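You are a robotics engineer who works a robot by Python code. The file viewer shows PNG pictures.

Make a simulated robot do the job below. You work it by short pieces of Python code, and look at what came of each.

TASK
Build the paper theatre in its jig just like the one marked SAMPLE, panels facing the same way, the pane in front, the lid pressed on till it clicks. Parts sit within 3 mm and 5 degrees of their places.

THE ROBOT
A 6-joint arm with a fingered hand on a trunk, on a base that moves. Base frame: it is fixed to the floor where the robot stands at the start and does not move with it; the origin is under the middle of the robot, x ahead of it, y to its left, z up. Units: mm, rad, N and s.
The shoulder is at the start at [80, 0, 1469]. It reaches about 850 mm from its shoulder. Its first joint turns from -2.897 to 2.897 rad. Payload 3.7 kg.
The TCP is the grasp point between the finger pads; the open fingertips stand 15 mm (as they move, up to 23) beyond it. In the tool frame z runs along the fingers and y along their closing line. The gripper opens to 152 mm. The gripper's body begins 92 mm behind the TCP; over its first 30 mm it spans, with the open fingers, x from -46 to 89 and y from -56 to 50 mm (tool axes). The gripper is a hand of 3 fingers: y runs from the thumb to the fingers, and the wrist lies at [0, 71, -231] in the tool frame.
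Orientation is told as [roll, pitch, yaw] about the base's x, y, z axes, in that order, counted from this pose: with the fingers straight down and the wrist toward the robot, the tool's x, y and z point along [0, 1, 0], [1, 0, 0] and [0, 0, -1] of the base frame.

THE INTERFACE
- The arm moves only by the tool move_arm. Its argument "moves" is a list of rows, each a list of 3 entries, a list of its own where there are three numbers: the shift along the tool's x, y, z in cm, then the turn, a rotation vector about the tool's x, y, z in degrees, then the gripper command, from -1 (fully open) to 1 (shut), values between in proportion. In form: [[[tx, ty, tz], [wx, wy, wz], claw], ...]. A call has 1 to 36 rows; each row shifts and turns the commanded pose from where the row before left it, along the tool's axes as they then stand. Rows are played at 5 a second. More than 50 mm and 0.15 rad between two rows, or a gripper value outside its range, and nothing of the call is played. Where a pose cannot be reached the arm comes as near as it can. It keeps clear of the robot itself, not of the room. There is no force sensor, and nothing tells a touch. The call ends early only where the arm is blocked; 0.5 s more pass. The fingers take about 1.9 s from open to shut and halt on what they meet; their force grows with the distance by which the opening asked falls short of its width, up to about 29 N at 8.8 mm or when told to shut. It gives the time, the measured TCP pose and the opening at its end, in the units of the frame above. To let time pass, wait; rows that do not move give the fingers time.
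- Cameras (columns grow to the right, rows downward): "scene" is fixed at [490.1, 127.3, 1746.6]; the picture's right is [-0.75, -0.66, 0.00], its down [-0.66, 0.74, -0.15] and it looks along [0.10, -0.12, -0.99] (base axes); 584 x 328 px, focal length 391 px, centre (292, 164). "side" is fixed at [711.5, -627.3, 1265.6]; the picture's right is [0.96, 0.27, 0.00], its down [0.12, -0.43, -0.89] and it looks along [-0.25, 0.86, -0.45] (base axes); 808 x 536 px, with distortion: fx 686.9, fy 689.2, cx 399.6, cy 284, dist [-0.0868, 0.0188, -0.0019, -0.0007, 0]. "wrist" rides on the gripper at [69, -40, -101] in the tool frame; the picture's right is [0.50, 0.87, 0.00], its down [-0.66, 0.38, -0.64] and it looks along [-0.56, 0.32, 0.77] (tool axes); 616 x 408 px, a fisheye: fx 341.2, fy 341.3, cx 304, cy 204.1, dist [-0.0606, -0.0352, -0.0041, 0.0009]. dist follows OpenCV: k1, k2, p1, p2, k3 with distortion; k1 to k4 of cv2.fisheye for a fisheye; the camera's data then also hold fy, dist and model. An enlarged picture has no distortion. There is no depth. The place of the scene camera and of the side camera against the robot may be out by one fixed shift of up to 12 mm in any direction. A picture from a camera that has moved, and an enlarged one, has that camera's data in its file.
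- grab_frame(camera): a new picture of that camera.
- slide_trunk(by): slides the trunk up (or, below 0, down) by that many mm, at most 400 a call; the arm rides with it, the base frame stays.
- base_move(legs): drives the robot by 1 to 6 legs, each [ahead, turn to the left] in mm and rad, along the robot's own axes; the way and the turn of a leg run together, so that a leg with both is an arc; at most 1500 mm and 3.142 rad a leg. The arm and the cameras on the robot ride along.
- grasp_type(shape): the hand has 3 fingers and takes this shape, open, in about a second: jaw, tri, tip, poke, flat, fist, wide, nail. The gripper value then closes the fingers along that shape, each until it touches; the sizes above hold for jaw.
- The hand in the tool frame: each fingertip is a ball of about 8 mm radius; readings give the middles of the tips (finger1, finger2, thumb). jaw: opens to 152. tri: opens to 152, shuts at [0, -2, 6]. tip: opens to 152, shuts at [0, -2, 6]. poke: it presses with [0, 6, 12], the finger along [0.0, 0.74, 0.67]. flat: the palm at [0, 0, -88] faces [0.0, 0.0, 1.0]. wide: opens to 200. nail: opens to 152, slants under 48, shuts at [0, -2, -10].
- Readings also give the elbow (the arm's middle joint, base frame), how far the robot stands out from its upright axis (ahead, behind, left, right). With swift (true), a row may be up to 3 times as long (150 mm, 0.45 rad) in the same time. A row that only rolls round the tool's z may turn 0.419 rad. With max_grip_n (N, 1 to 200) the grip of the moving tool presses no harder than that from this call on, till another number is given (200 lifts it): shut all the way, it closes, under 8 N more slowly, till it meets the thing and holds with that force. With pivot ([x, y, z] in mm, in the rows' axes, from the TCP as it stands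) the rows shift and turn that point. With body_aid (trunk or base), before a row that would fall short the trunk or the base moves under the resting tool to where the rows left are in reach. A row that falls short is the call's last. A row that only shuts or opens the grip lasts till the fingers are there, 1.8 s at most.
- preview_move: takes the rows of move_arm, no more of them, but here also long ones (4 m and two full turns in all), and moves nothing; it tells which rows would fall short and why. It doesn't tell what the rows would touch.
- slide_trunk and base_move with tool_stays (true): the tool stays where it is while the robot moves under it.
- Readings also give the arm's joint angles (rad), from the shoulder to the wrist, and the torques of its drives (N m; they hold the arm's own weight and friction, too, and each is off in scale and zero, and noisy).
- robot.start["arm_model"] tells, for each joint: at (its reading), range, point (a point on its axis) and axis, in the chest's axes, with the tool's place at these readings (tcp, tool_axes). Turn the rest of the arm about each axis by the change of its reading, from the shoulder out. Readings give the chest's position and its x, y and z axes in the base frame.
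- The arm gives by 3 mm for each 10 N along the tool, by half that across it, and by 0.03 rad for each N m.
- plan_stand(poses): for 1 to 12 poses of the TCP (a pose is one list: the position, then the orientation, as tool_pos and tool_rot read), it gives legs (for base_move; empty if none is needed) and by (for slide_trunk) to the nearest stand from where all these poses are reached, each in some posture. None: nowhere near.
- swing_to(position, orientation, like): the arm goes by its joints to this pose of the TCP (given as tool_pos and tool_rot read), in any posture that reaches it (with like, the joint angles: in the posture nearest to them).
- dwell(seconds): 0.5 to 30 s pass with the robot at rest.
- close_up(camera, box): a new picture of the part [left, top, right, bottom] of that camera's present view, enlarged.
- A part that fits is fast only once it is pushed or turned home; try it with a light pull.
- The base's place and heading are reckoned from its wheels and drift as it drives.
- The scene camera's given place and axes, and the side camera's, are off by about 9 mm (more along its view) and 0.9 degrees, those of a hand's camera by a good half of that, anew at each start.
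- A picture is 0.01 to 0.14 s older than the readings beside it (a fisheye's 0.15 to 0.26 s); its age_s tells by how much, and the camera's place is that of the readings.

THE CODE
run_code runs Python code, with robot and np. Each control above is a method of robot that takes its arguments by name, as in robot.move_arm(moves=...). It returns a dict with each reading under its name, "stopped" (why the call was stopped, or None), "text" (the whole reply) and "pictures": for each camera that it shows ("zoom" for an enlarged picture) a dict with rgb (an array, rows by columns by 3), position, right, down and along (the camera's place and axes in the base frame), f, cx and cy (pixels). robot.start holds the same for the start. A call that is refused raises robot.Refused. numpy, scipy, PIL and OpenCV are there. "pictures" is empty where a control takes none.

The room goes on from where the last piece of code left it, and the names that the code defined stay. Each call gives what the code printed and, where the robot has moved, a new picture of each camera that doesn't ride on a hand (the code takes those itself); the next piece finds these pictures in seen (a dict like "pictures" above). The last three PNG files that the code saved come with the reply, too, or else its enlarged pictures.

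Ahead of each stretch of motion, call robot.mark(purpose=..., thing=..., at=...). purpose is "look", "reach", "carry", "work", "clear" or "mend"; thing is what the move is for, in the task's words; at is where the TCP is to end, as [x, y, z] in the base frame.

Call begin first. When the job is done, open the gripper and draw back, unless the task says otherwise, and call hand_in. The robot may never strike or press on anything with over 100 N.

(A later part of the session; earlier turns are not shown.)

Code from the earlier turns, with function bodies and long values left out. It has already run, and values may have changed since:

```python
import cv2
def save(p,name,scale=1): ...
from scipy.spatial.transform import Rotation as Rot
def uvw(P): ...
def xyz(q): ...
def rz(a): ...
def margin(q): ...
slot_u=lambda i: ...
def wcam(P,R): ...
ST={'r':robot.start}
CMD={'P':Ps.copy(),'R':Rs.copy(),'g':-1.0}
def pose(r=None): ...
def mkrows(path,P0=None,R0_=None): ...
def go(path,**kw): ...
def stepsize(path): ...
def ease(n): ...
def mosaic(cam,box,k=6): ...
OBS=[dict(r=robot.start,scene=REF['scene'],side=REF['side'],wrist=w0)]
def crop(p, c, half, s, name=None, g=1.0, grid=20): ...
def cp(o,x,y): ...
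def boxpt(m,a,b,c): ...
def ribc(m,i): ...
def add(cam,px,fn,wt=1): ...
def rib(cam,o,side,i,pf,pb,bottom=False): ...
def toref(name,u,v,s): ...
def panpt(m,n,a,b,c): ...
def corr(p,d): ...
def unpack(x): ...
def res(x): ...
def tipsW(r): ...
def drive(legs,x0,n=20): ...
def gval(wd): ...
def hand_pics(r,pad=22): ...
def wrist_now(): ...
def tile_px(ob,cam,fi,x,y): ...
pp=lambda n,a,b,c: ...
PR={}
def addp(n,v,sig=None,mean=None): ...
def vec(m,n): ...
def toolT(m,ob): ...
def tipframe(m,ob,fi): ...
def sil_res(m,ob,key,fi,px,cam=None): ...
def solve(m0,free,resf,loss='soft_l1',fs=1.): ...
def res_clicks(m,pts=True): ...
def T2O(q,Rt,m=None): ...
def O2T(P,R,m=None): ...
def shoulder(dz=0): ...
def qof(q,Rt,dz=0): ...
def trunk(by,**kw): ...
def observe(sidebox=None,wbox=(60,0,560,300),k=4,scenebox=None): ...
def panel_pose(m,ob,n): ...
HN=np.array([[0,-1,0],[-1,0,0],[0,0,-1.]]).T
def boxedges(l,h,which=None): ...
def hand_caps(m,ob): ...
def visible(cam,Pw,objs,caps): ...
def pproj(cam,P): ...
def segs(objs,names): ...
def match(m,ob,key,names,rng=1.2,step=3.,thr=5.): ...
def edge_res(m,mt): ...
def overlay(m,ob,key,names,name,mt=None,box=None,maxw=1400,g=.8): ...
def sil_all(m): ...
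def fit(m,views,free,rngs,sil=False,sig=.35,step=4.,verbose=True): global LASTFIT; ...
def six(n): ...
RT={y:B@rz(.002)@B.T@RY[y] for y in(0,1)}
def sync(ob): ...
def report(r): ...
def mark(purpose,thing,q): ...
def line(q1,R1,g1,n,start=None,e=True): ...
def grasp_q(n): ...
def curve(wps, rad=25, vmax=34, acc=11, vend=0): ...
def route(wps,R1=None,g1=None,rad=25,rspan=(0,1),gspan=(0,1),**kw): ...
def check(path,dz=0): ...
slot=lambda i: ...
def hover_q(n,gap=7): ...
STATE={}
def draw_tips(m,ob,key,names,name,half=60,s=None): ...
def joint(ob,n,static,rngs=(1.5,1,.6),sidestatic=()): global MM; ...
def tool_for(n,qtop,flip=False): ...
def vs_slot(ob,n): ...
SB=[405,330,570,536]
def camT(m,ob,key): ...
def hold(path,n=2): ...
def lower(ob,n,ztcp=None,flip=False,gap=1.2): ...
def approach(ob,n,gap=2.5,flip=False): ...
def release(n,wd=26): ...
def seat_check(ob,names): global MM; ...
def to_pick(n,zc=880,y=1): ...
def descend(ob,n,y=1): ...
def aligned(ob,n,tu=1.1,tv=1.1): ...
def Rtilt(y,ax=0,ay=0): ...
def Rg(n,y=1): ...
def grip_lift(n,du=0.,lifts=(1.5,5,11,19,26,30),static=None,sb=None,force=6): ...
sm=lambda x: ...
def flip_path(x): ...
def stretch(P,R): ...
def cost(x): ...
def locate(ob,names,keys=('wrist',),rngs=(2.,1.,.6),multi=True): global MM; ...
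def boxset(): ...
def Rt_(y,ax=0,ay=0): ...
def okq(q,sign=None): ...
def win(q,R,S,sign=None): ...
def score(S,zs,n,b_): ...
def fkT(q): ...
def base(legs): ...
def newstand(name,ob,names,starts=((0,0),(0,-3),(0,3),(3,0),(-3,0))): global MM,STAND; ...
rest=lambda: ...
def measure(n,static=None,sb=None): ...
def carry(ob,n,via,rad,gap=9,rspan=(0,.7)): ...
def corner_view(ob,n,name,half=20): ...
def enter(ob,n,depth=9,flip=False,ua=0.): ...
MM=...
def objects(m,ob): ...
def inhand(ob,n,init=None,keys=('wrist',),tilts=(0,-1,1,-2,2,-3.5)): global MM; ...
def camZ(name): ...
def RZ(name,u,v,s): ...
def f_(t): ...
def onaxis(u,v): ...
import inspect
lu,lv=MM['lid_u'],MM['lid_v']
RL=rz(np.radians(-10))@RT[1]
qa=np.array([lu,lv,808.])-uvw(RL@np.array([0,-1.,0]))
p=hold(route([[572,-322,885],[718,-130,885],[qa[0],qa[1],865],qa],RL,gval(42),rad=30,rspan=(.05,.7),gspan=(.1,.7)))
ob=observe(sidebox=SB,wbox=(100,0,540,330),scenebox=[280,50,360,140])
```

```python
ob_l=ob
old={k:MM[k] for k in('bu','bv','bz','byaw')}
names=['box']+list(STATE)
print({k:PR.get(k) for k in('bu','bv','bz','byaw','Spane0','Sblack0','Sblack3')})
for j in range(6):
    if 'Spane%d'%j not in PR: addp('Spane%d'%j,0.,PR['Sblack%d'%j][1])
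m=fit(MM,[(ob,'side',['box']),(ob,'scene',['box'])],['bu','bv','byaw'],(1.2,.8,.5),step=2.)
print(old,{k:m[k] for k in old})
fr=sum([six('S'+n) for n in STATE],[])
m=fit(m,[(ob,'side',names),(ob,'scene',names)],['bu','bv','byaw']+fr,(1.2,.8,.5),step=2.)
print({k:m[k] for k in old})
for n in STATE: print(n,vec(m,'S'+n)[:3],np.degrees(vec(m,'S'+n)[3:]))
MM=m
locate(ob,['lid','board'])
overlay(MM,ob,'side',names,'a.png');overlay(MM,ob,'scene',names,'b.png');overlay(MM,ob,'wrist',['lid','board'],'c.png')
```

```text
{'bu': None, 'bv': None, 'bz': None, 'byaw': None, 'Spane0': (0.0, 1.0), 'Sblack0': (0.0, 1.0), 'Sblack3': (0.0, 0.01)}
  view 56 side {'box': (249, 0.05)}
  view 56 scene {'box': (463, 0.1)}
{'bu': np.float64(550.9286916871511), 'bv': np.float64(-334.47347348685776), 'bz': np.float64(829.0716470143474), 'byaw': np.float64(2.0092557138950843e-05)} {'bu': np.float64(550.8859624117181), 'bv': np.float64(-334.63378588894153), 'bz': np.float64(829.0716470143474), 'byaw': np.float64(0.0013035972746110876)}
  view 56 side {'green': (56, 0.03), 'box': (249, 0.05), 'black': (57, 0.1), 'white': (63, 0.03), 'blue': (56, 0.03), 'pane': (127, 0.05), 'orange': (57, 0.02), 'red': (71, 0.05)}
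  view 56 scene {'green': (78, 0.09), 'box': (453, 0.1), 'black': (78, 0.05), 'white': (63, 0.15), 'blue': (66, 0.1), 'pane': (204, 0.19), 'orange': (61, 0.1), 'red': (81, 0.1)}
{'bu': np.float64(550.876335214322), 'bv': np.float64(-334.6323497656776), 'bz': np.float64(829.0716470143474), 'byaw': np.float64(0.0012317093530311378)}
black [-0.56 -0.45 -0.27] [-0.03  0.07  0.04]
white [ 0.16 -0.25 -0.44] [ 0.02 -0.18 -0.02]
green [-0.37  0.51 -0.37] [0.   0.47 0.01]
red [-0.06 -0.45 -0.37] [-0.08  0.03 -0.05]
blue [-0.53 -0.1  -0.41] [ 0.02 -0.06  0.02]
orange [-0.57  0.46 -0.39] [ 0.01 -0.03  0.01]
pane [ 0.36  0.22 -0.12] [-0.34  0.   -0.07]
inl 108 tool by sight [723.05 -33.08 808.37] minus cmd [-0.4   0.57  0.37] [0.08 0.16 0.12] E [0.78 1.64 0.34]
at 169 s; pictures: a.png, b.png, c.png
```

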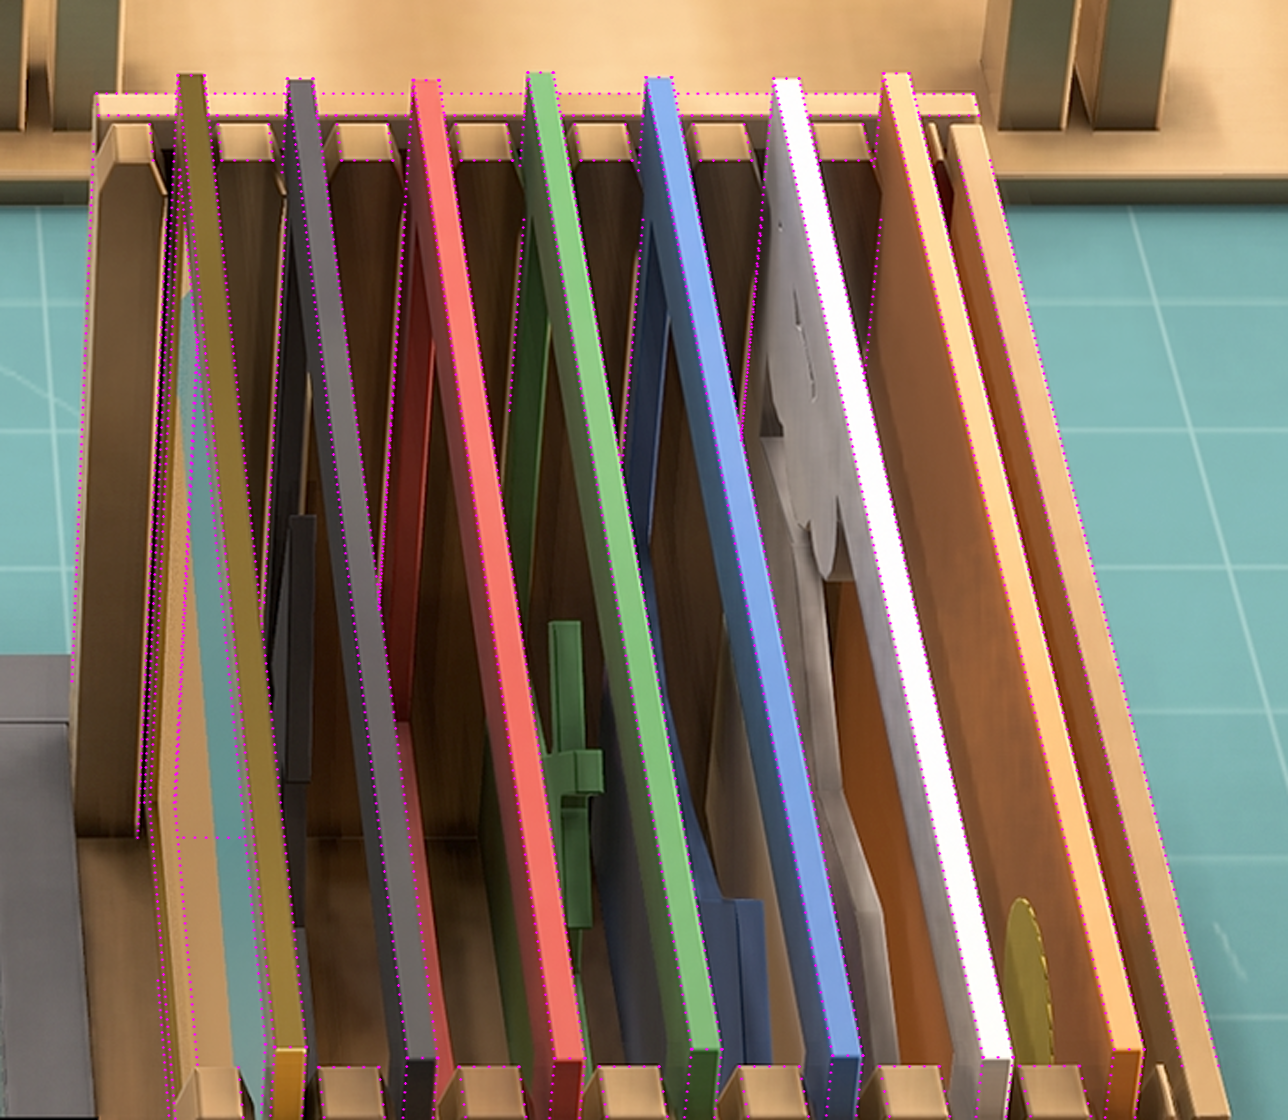

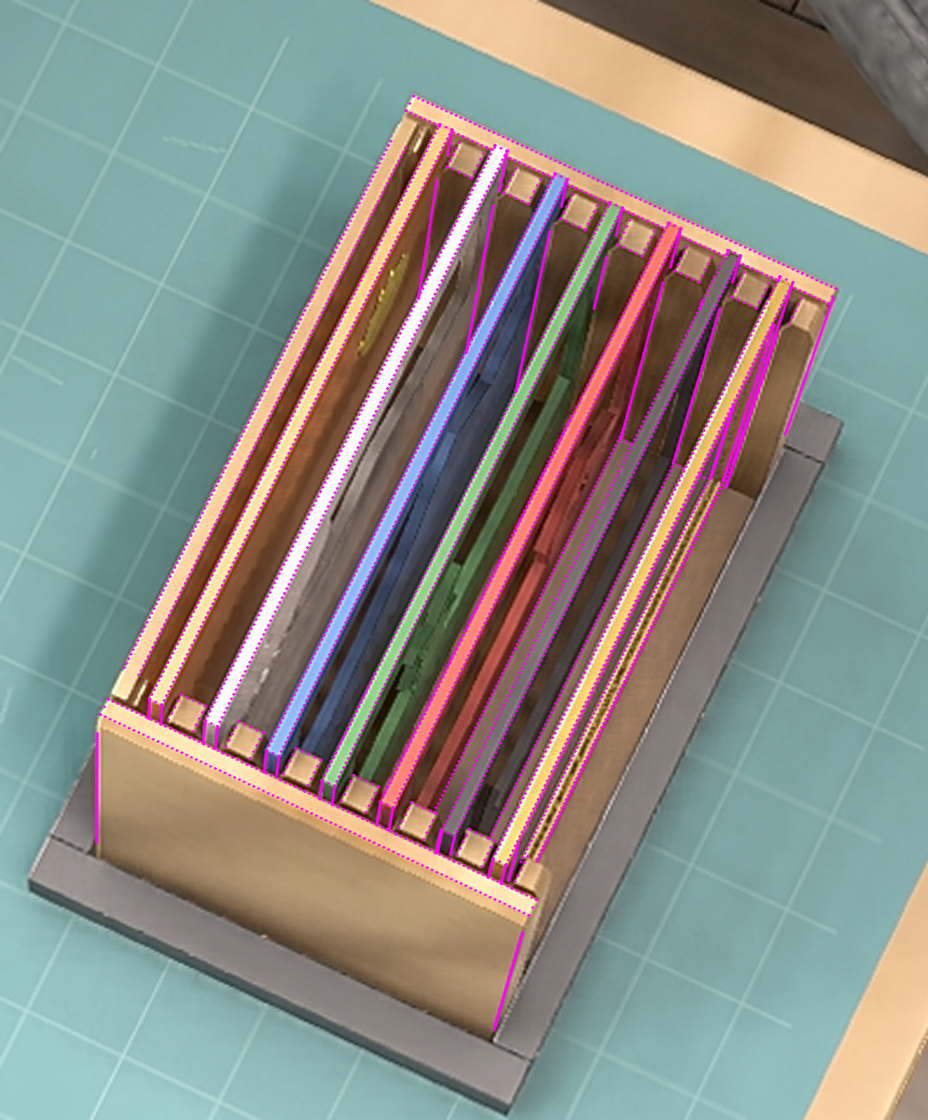

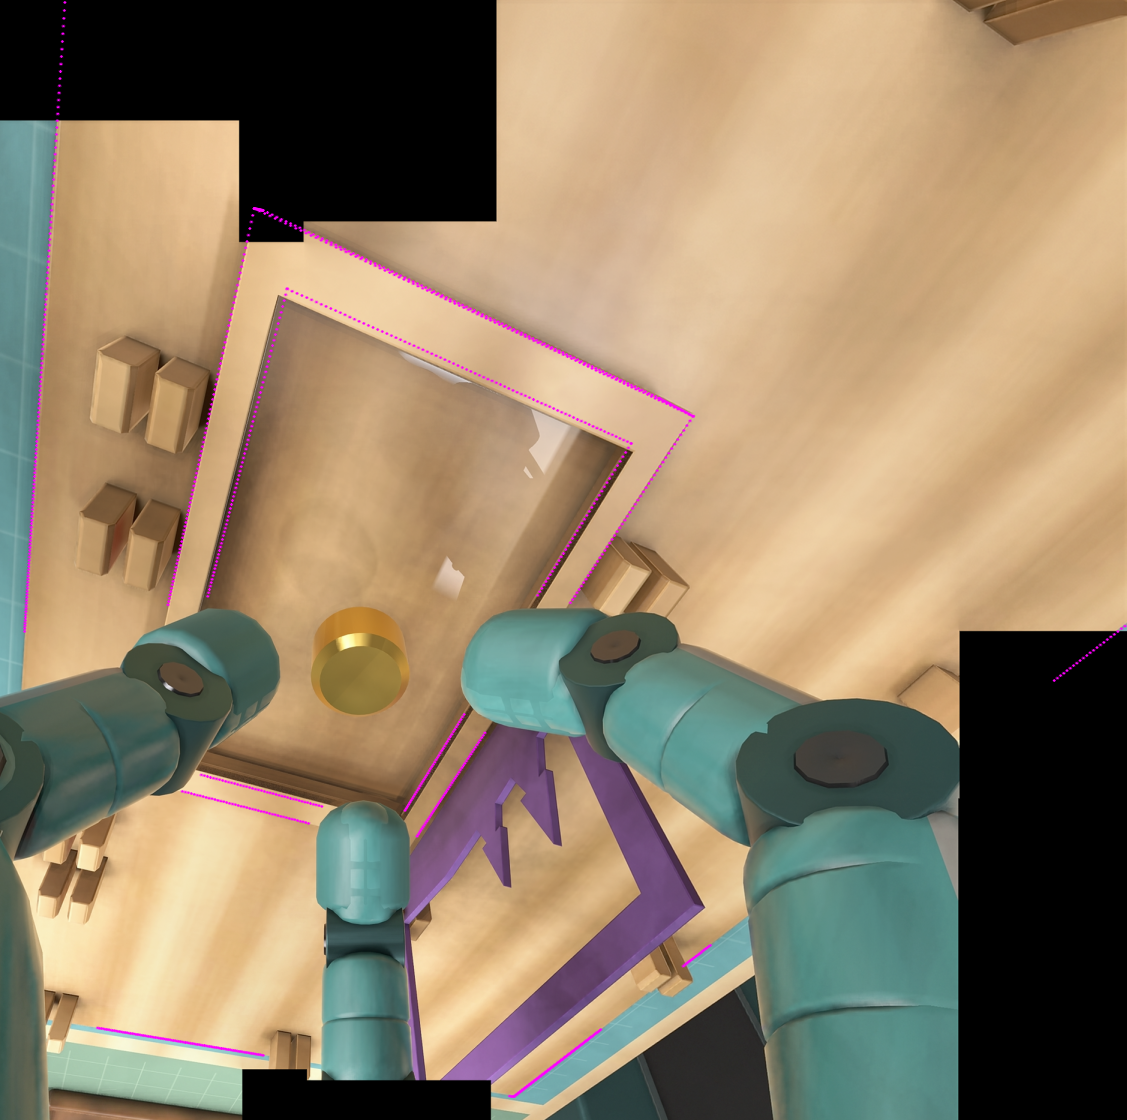

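```python
_objects2=objects
def objects(m,ob):
    o=_objects2(m,ob)
    P,R,E,S=o['lid']; a,b=m['LD'],m['LW']; ia,ib=a-m['LBu'],b-m['LBv']
    E=[e for e in boxedges((-a,-b,-m['LH']),(a,b,0))]+[e for e in boxedges((-ia,-ib,-1),(ia,ib,0)) if e[0][2]==0 and e[1][2]==0]
    th=np.linspace(0,2*np.pi,13)
    S=[((-a,-b,-m['LH']),(a,b,0)),((-7,-7,8),(7,7,m['Kz']-.5))]
    o['lid']=(P,R,E,S)
    return o
for k,v in dict(LBu=7.7,LBv=9.6,Kz=22.,Kr=9.,Kc=2.,KR=11.).items(): addp(k,v)
ob['side2']=mosaic('side',[490,315,640,420])
withlid=[(o['id'],k) for o in OBS for k in o if k.startswith(('side','scene'))]
print(withlid[:12])
E_='E%d_'%ob['id']
fr=['lid_u','lid_v','lid_z','lid_yaw','LD','LW','LH','LBu','LBv']+six(E_)
o0=[o for o in OBS if 'scene' in o]
print([(o['id'],o['scene']['rgb'].shape) for o in o0])
```

```text
[(0, 'scene'), (0, 'side'), (1, 'scene'), (1, 'side'), (2, 'side'), (2, 'scene'), (3, 'side'), (4, 'side'), (5, 'side'), (6, 'side'), (7, 'side'), (7, 'scene')]
[(0, (1941, 1621, 3)), (1, (885, 773, 3)), (2, (327, 583, 3)), (7, (477, 588, 3)), (20, (477, 588, 3)), (26, (477, 588, 3)), (40, (477, 588, 3)), (48, (477, 588, 3)), (54, (536, 588, 3)), (55, (536, 588, 3)), (56, (536, 588, 3))]
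at 169 s; pictures: 1214_zoom.png, 1215_zoom.png, 1216_zoom.png
```

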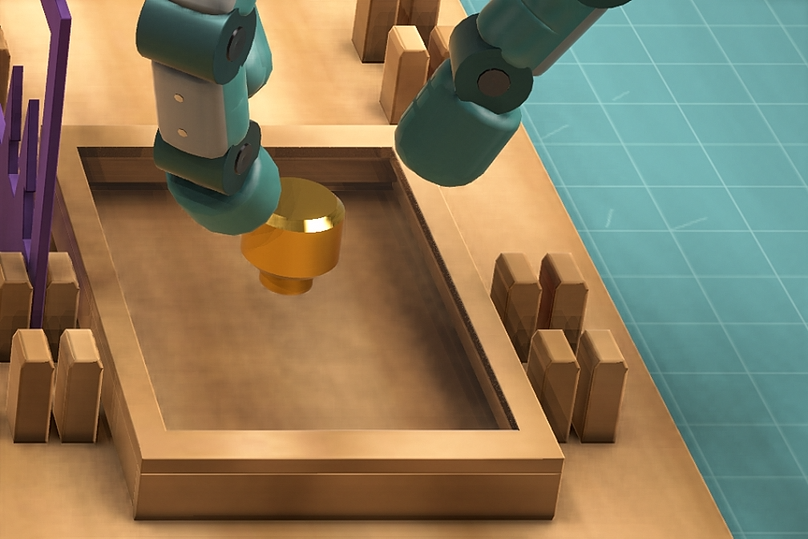

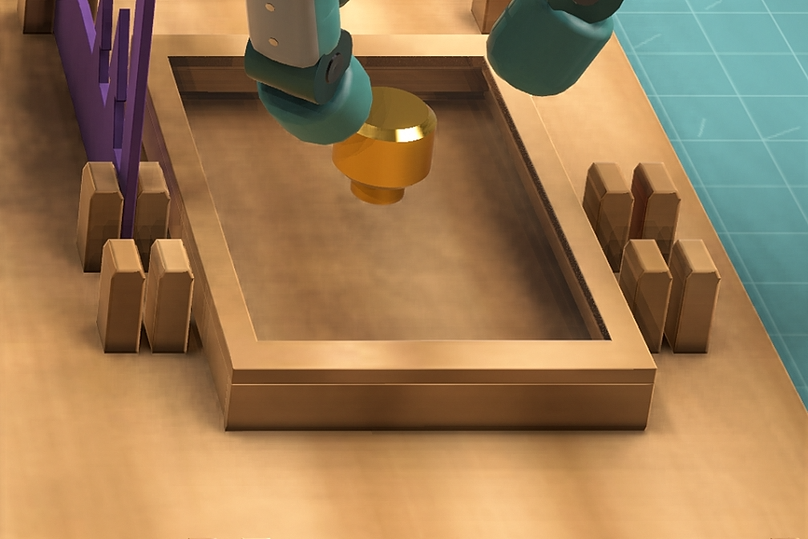

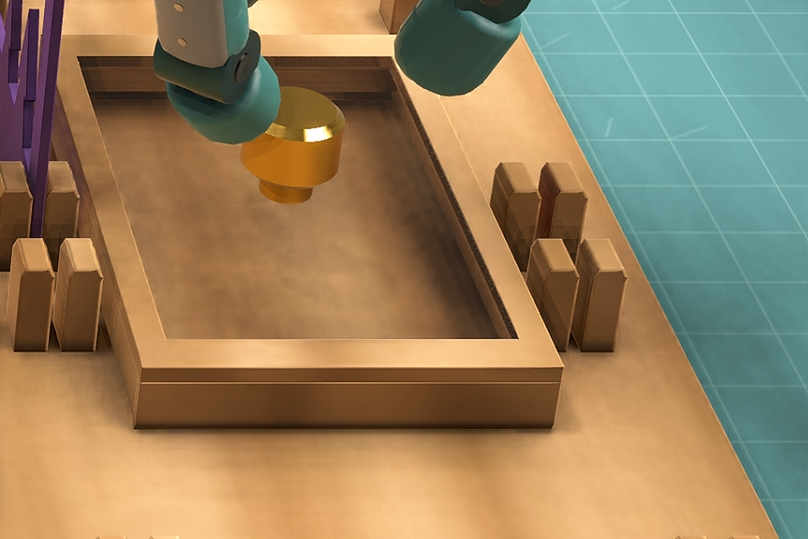

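```python
V_=[(ob,'wrist',['lid','board']),(ob,'side2',['lid']),(OBS[0],'scene',['lid'])]
m=fit(MM,V_,fr,(1.5,1,.6,.4),step=2.)
print({k:round(float(m[k]),3) for k in fr})
MM=m
P,R=toolT(MM,ob); print(uvw(P),uvw(P-CMD['P']))
def circ(m,ob,key,im_box,name,rings):
    cam=camT(m,ob,key);P,R=objects(m,ob)['lid'][:2];th=np.linspace(0,2*np.pi,60)
    pts=np.vstack([np.c_[r_*np.cos(th),r_*np.sin(th),np.full(60,z_)] for r_,z_ in rings])@R.T+P
    uv,z=pproj(cam,pts);x0,y0=(uv.min(0)-30).astype(int);x1,y1=(uv.max(0)+30).astype(int);s=5
    im=np.ascontiguousarray(cv2.resize(ob[key]['rgb'][y0:y1,x0:x1],None,fx=s,fy=s,interpolation=cv2.INTER_CUBIC))
    for q in (uv-[x0,y0]+.5)*s-.5: cv2.circle(im,(int(q[0]),int(q[1])),2,(255,0,255),-1)
    save(im,name)
rings=[(9,22),(11,20),(11,8),(6,0)]
circ(MM,ob,'wrist',None,'a.png',rings);circ(MM,ob,'side2',None,'b.png',rings)
overlay(MM,ob,'side2',['lid'],'c.png')
```

```text
view 56 wrist {'lid': (152, 0.1), 'board': (19, 0.04)}
  view 56 side2 {'lid': (201, 0.09)}
  view 0 scene {'lid': (174, 0.05)}
{'lid_u': 724.352, 'lid_v': -33.98, 'lid_z': 762.212, 'lid_yaw': 0.003, 'LD': 44.892, 'LW': 67.948, 'LH': 16.242, 'LBu': 6.886, 'LBv': 9.926, 'E56_0': 0.238, 'E56_1': 1.668, 'E56_2': 0.617, 'E56_3': 0.001, 'E56_4': 0.0, 'E56_5': -0.001}
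[722.96 -33.18 808.64] [-0.49  0.47  0.64]
at 169 s; pictures: a.png, b.png, c.png
```

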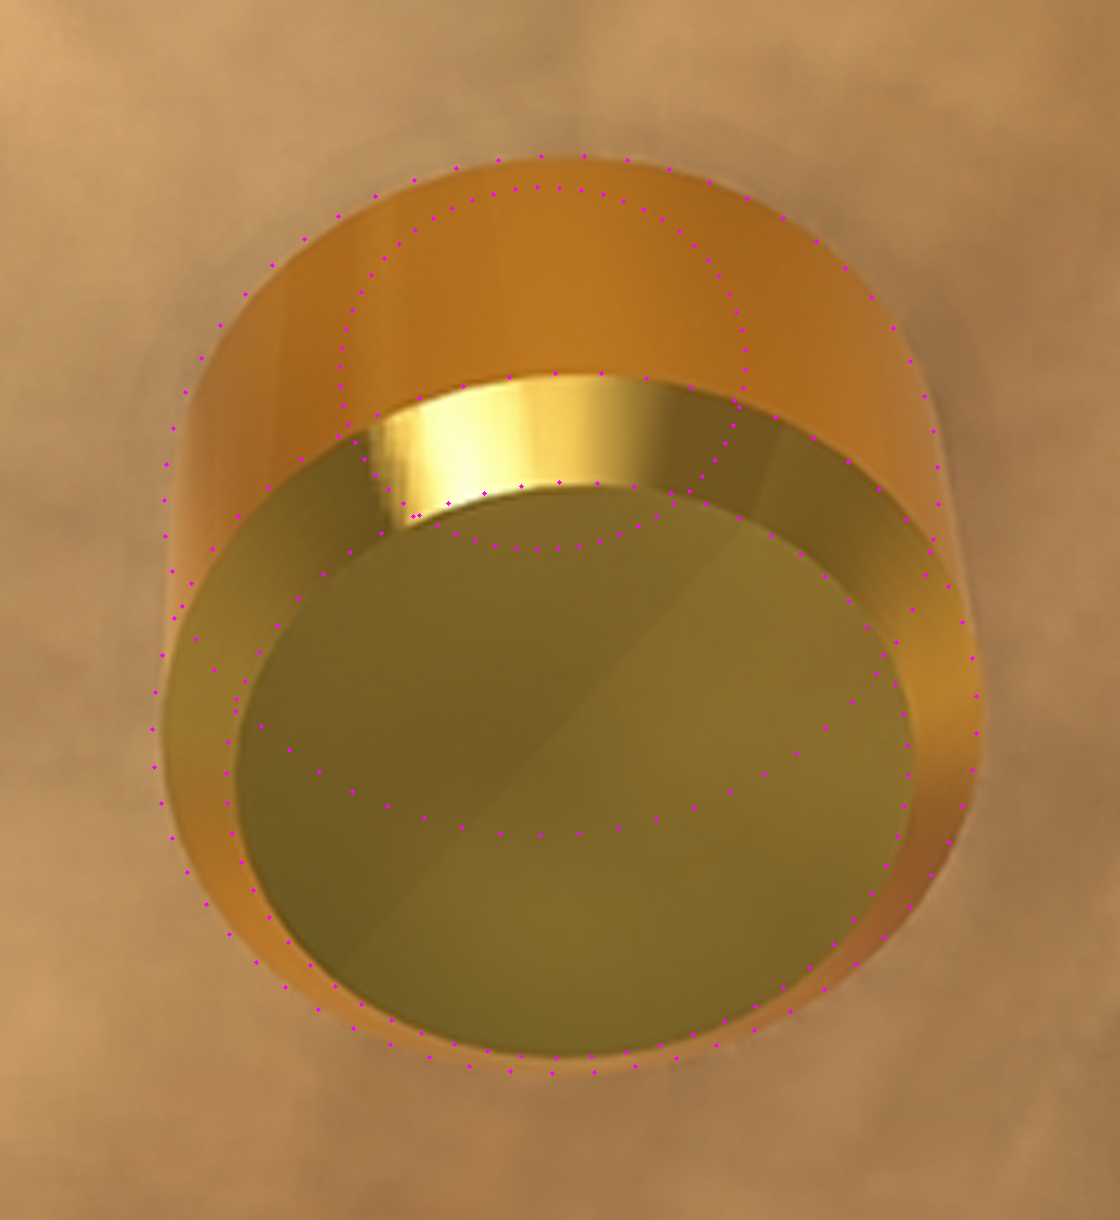

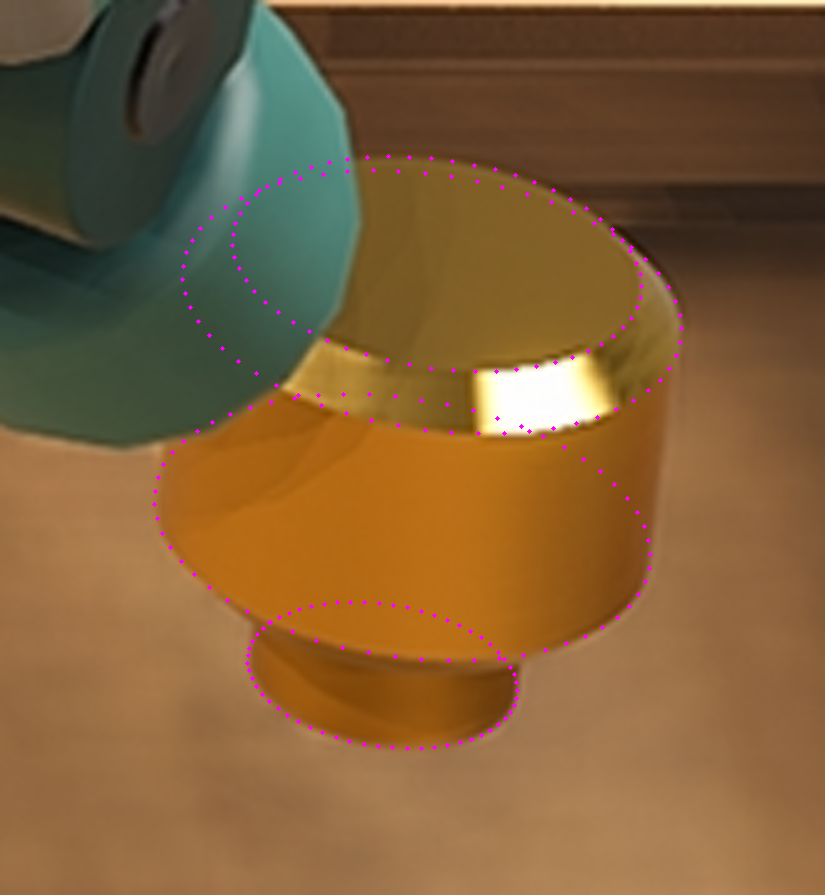

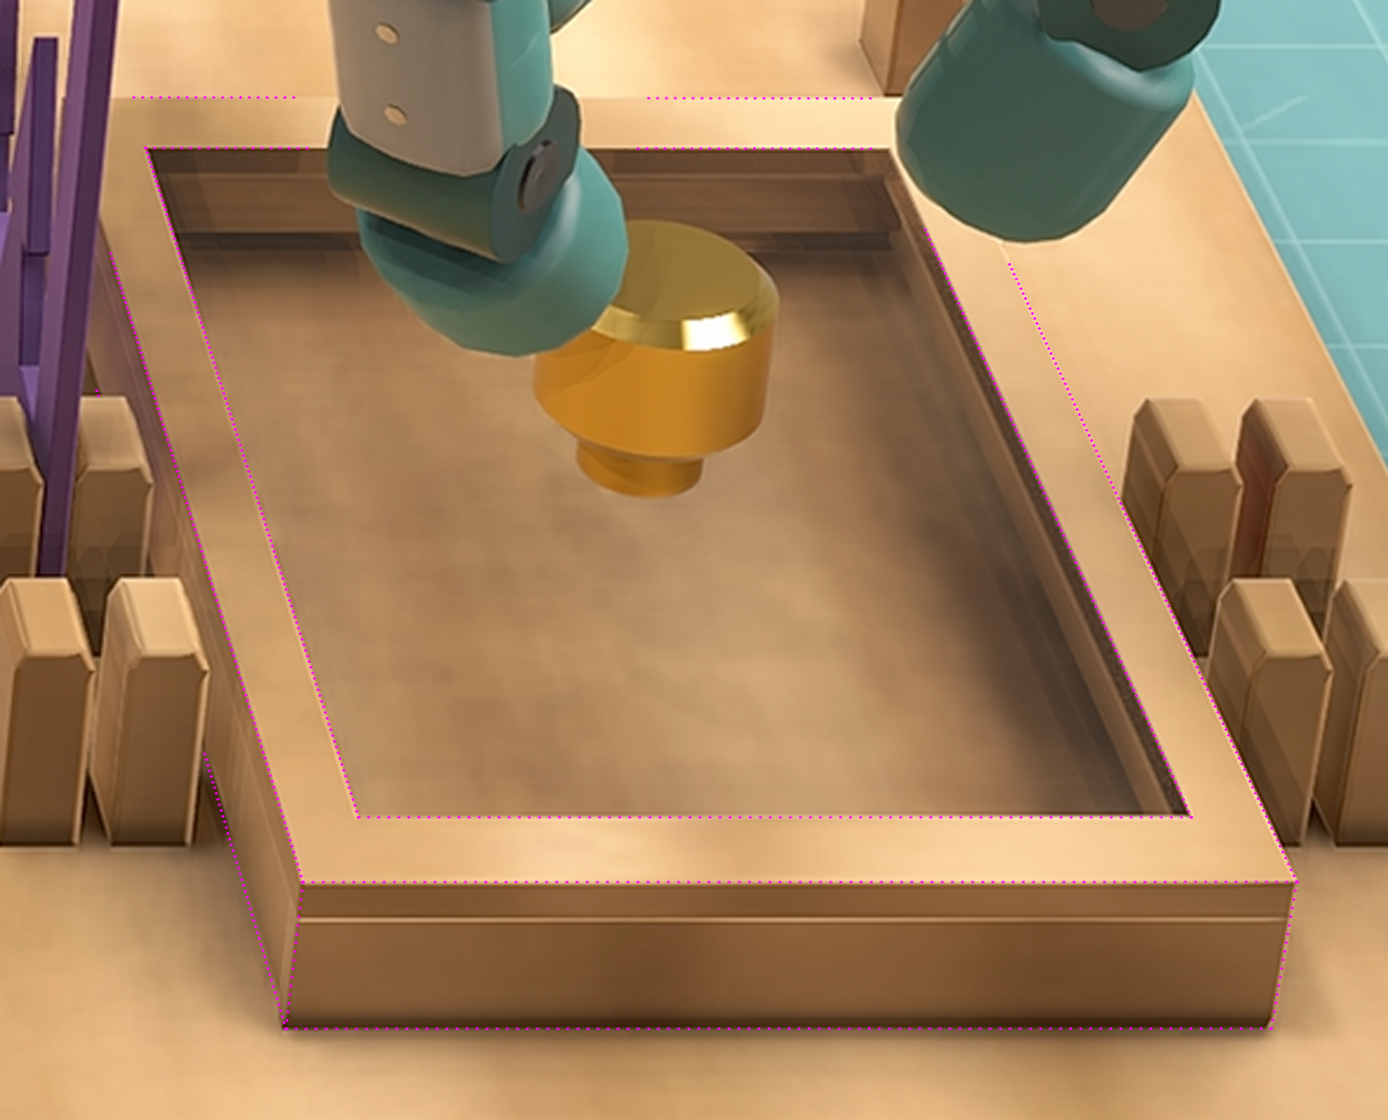

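```python
sync(ob)
RL=rz(np.radians(-10))@RT[1]
qg=np.array([MM['lid_u'],MM['lid_v'],779.2])-uvw(RL@np.array([0,-1.,0]))
print(qg,uvw(CMD['P']))
p=line(qg,RL,gval(32),5)
p=p+[(p[-1][0],p[-1][1],1.)]
print(check(p))
mark('reach','lid',qg)
r=go(p,max_grip_n=12)
ob=observe(sidebox=[490,315,640,420],wbox=(100,0,540,330)); ob['state']=dict(STATE)
save(ob['wrist'],'a.png',.6); save(ob['side'],'b.png')
```

```text
[723.37 -33.81 779.2 ] [722.96 -33.18 808.64]
(0.09, (6, np.float64(7.30464237453749), np.float64(0.0007210428049592917)))
t 172.0 stopped None T [720.02 -33.73 778.23] w 17.0 q [-1.009, 0.08, 0.0, 1.649, 0.162, -1.051, 2.89] chest z 1340.4
   reading - cmd [-3.35  0.08 -0.97] [0.1  0.13 0.02] tips [[14.6, 9.5, 6.0], [-13.5, 7.7, 6.0], [0.5, -15.7, 5.9]]
at 172 s; pictures: scene, side, a.png, b.png
```

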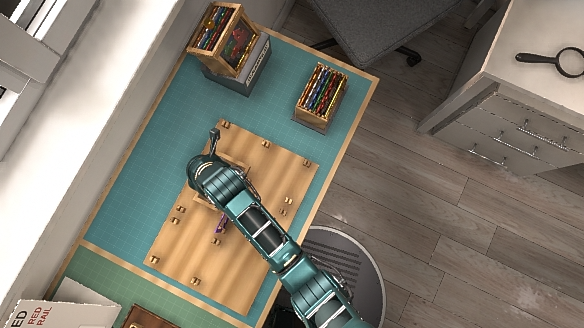

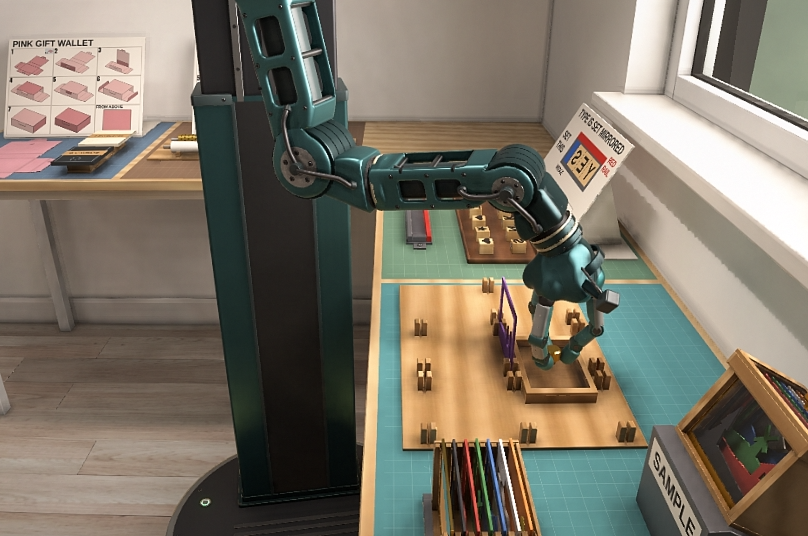

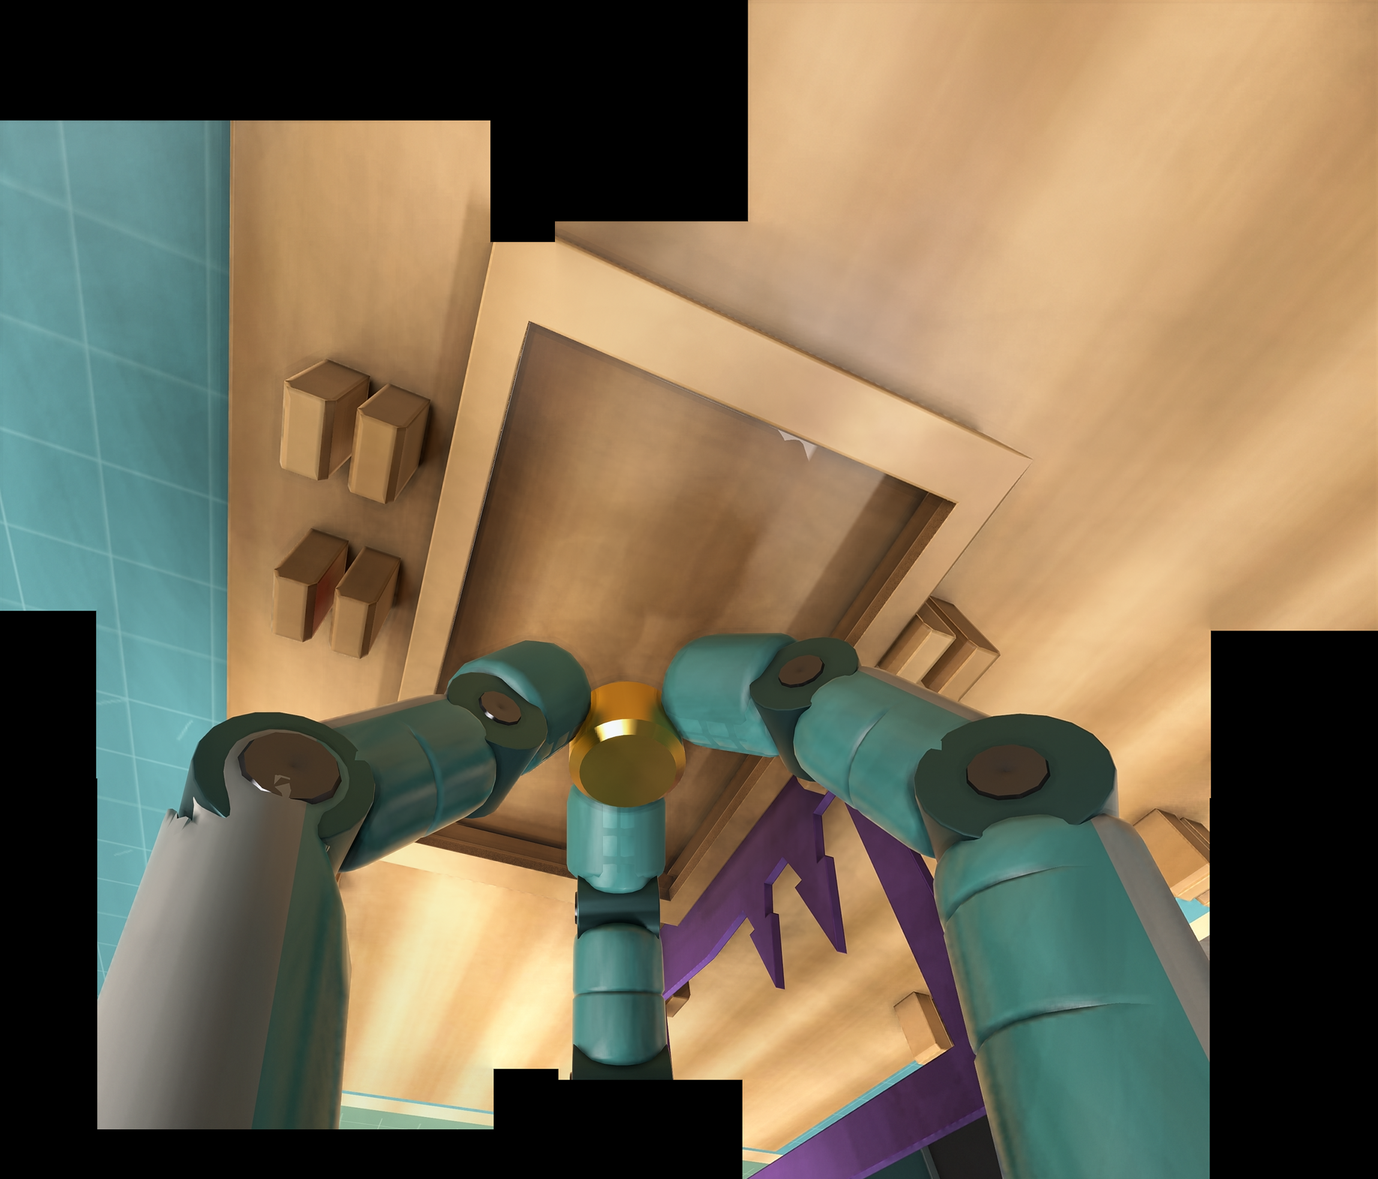

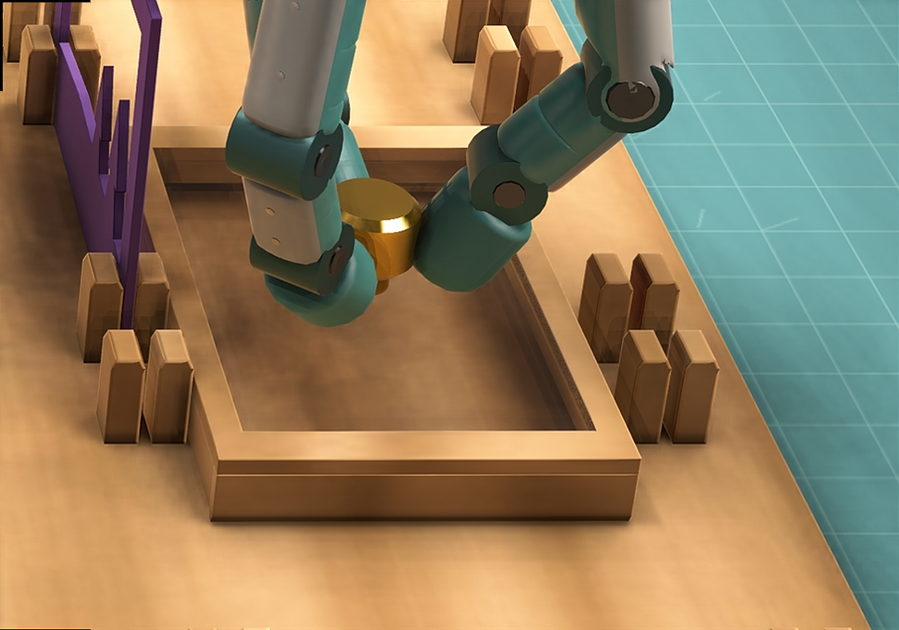

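```python
ob_g=ob
STATE['lid']='rack'; ob['state']=dict(STATE)
m=dict(MM); m['lid_u']-=3.3
m=fit(m,[(ob,'side',['lid'])],['lid_u','lid_v','lid_yaw'],(2,1,.6),step=2.)
print({k:m[k] for k in('lid_u','lid_v','lid_z','lid_yaw')})
keep={k:MM[k] for k in('lid_u','lid_v','lid_yaw')}
MM=m
locate(ob,['lid','board'])
P,R=toolT(MM,ob); Pl,Rl=objects(MM,ob)['lid'][:2]
h0=np.r_[R.T@(Pl-P),Rot.from_matrix(R.T@Rl@HN.T).as_rotvec()]; print(h0[:3],np.degrees(h0[3:]))
overlay(MM,ob,'wrist',['lid','board'],'a.png');overlay(MM,ob,'side',['lid'],'b.png')
MM.update(keep)
```

```text
view 57 side {'lid': (167, 0.09)}
{'lid_u': np.float64(721.0655680985268), 'lid_v': np.float64(-34.07534519973646), 'lid_z': np.float64(762.211973707881), 'lid_yaw': np.float64(0.005504574148646587)}
inl 130 tool by sight [721.84 -33.45 779.17] minus cmd [-1.53  0.35 -0.03] [ 0.09  0.09 -0.01] E [1.82 0.27 0.94]
[ 0.77  0.63 16.96] [  0.1    0.09 -10.21]
at 172 s; pictures: a.png, b.png
```

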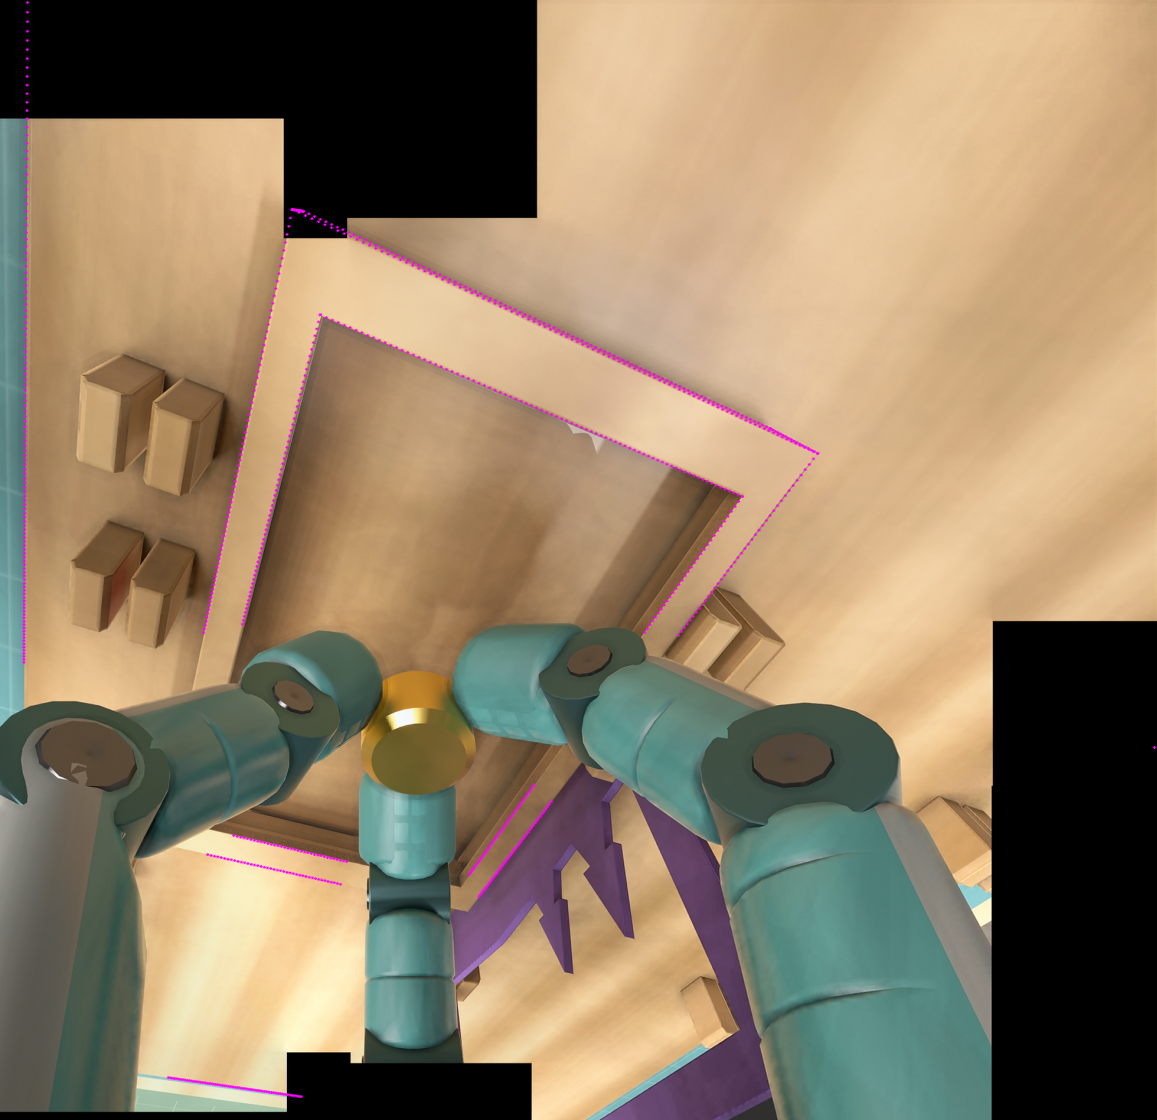

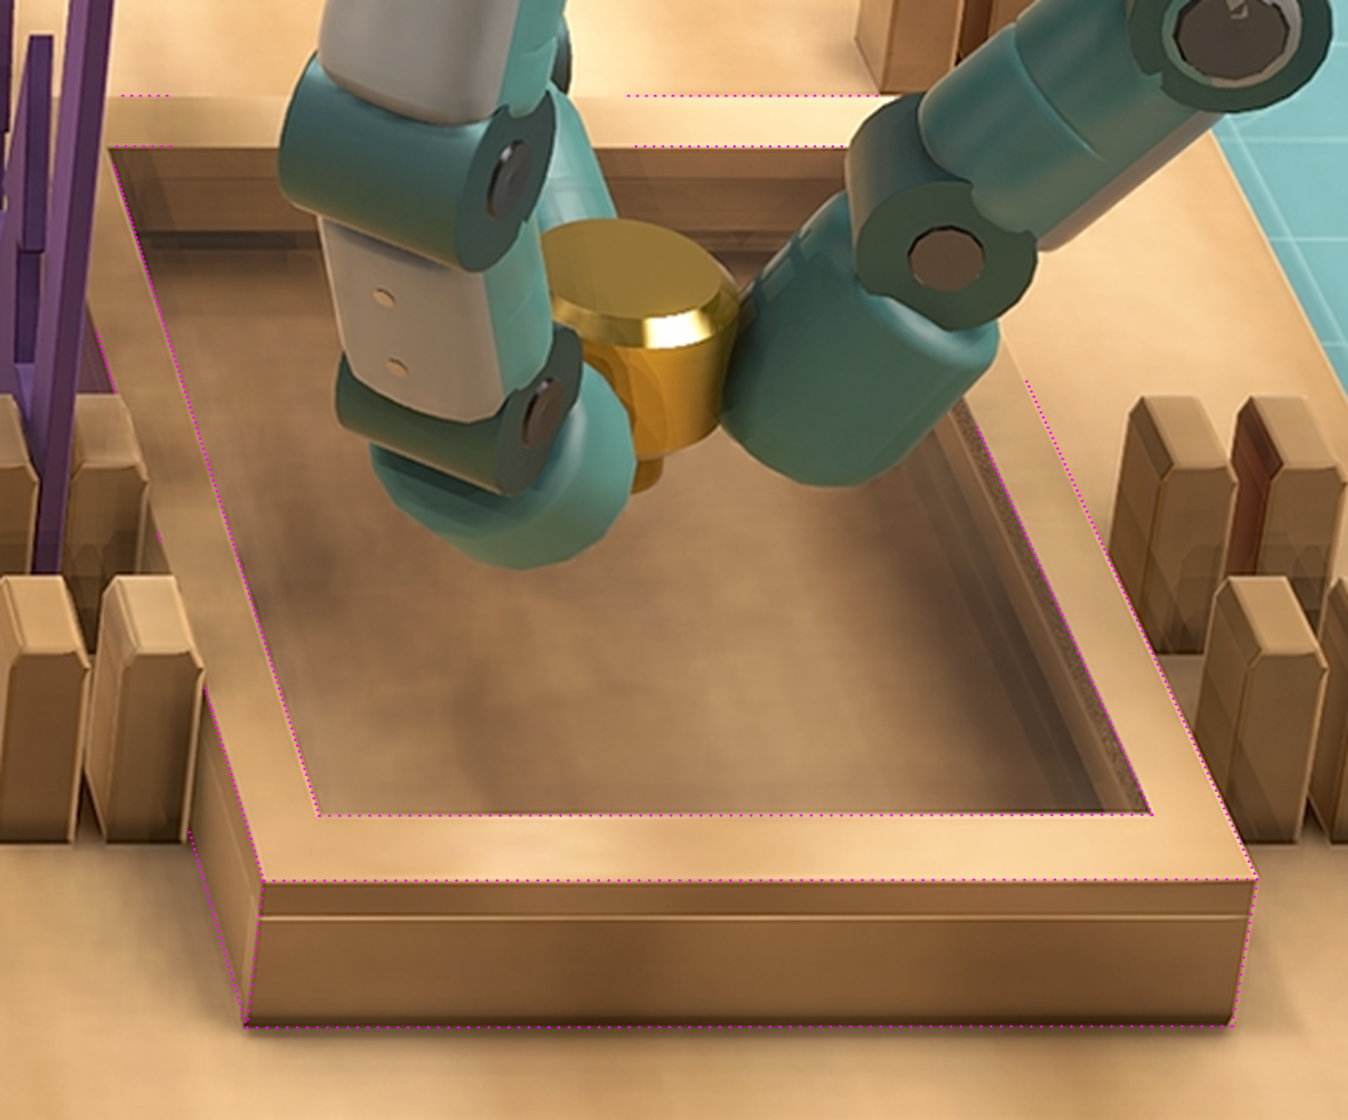

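```python
sync(ob)
q0=uvw(CMD['P'])
mark('carry','lid',[591.8,-334.6,857])
p=hold(route([q0+[2.5,0,10],q0+[4.5,-2,42]],RL,1.,rad=5,vmax=10,acc=5),1) if False else None
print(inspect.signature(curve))
p=hold([(xyz(q0+d),RL,1.) for d in np.array([[1,0,2.5],[2.2,0,8],[3.2,0,17],[4,0,28],[4.5,0,37],[4.7,0,42]])],1)
print(check(p))
r=go(p)
ob=observe(sidebox=[490,290,640,420],wbox=(100,0,540,330)); 
h=inhand(ob,'lid',init=h0,keys=('wrist',),tilts=(0,-1,1))
overlay(MM,ob,'wrist',['lid'],'a.png');overlay(MM,ob,'side',['lid'],'b.png')
```

```text
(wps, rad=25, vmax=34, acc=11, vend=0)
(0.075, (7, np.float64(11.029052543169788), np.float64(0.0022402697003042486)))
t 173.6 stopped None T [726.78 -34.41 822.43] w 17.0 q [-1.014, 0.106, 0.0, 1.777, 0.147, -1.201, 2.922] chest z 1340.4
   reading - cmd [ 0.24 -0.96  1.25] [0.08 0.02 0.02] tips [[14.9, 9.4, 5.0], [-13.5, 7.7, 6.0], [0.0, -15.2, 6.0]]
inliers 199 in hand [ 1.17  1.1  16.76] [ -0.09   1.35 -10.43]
at 174 s; pictures: scene, side, a.png, b.png
```

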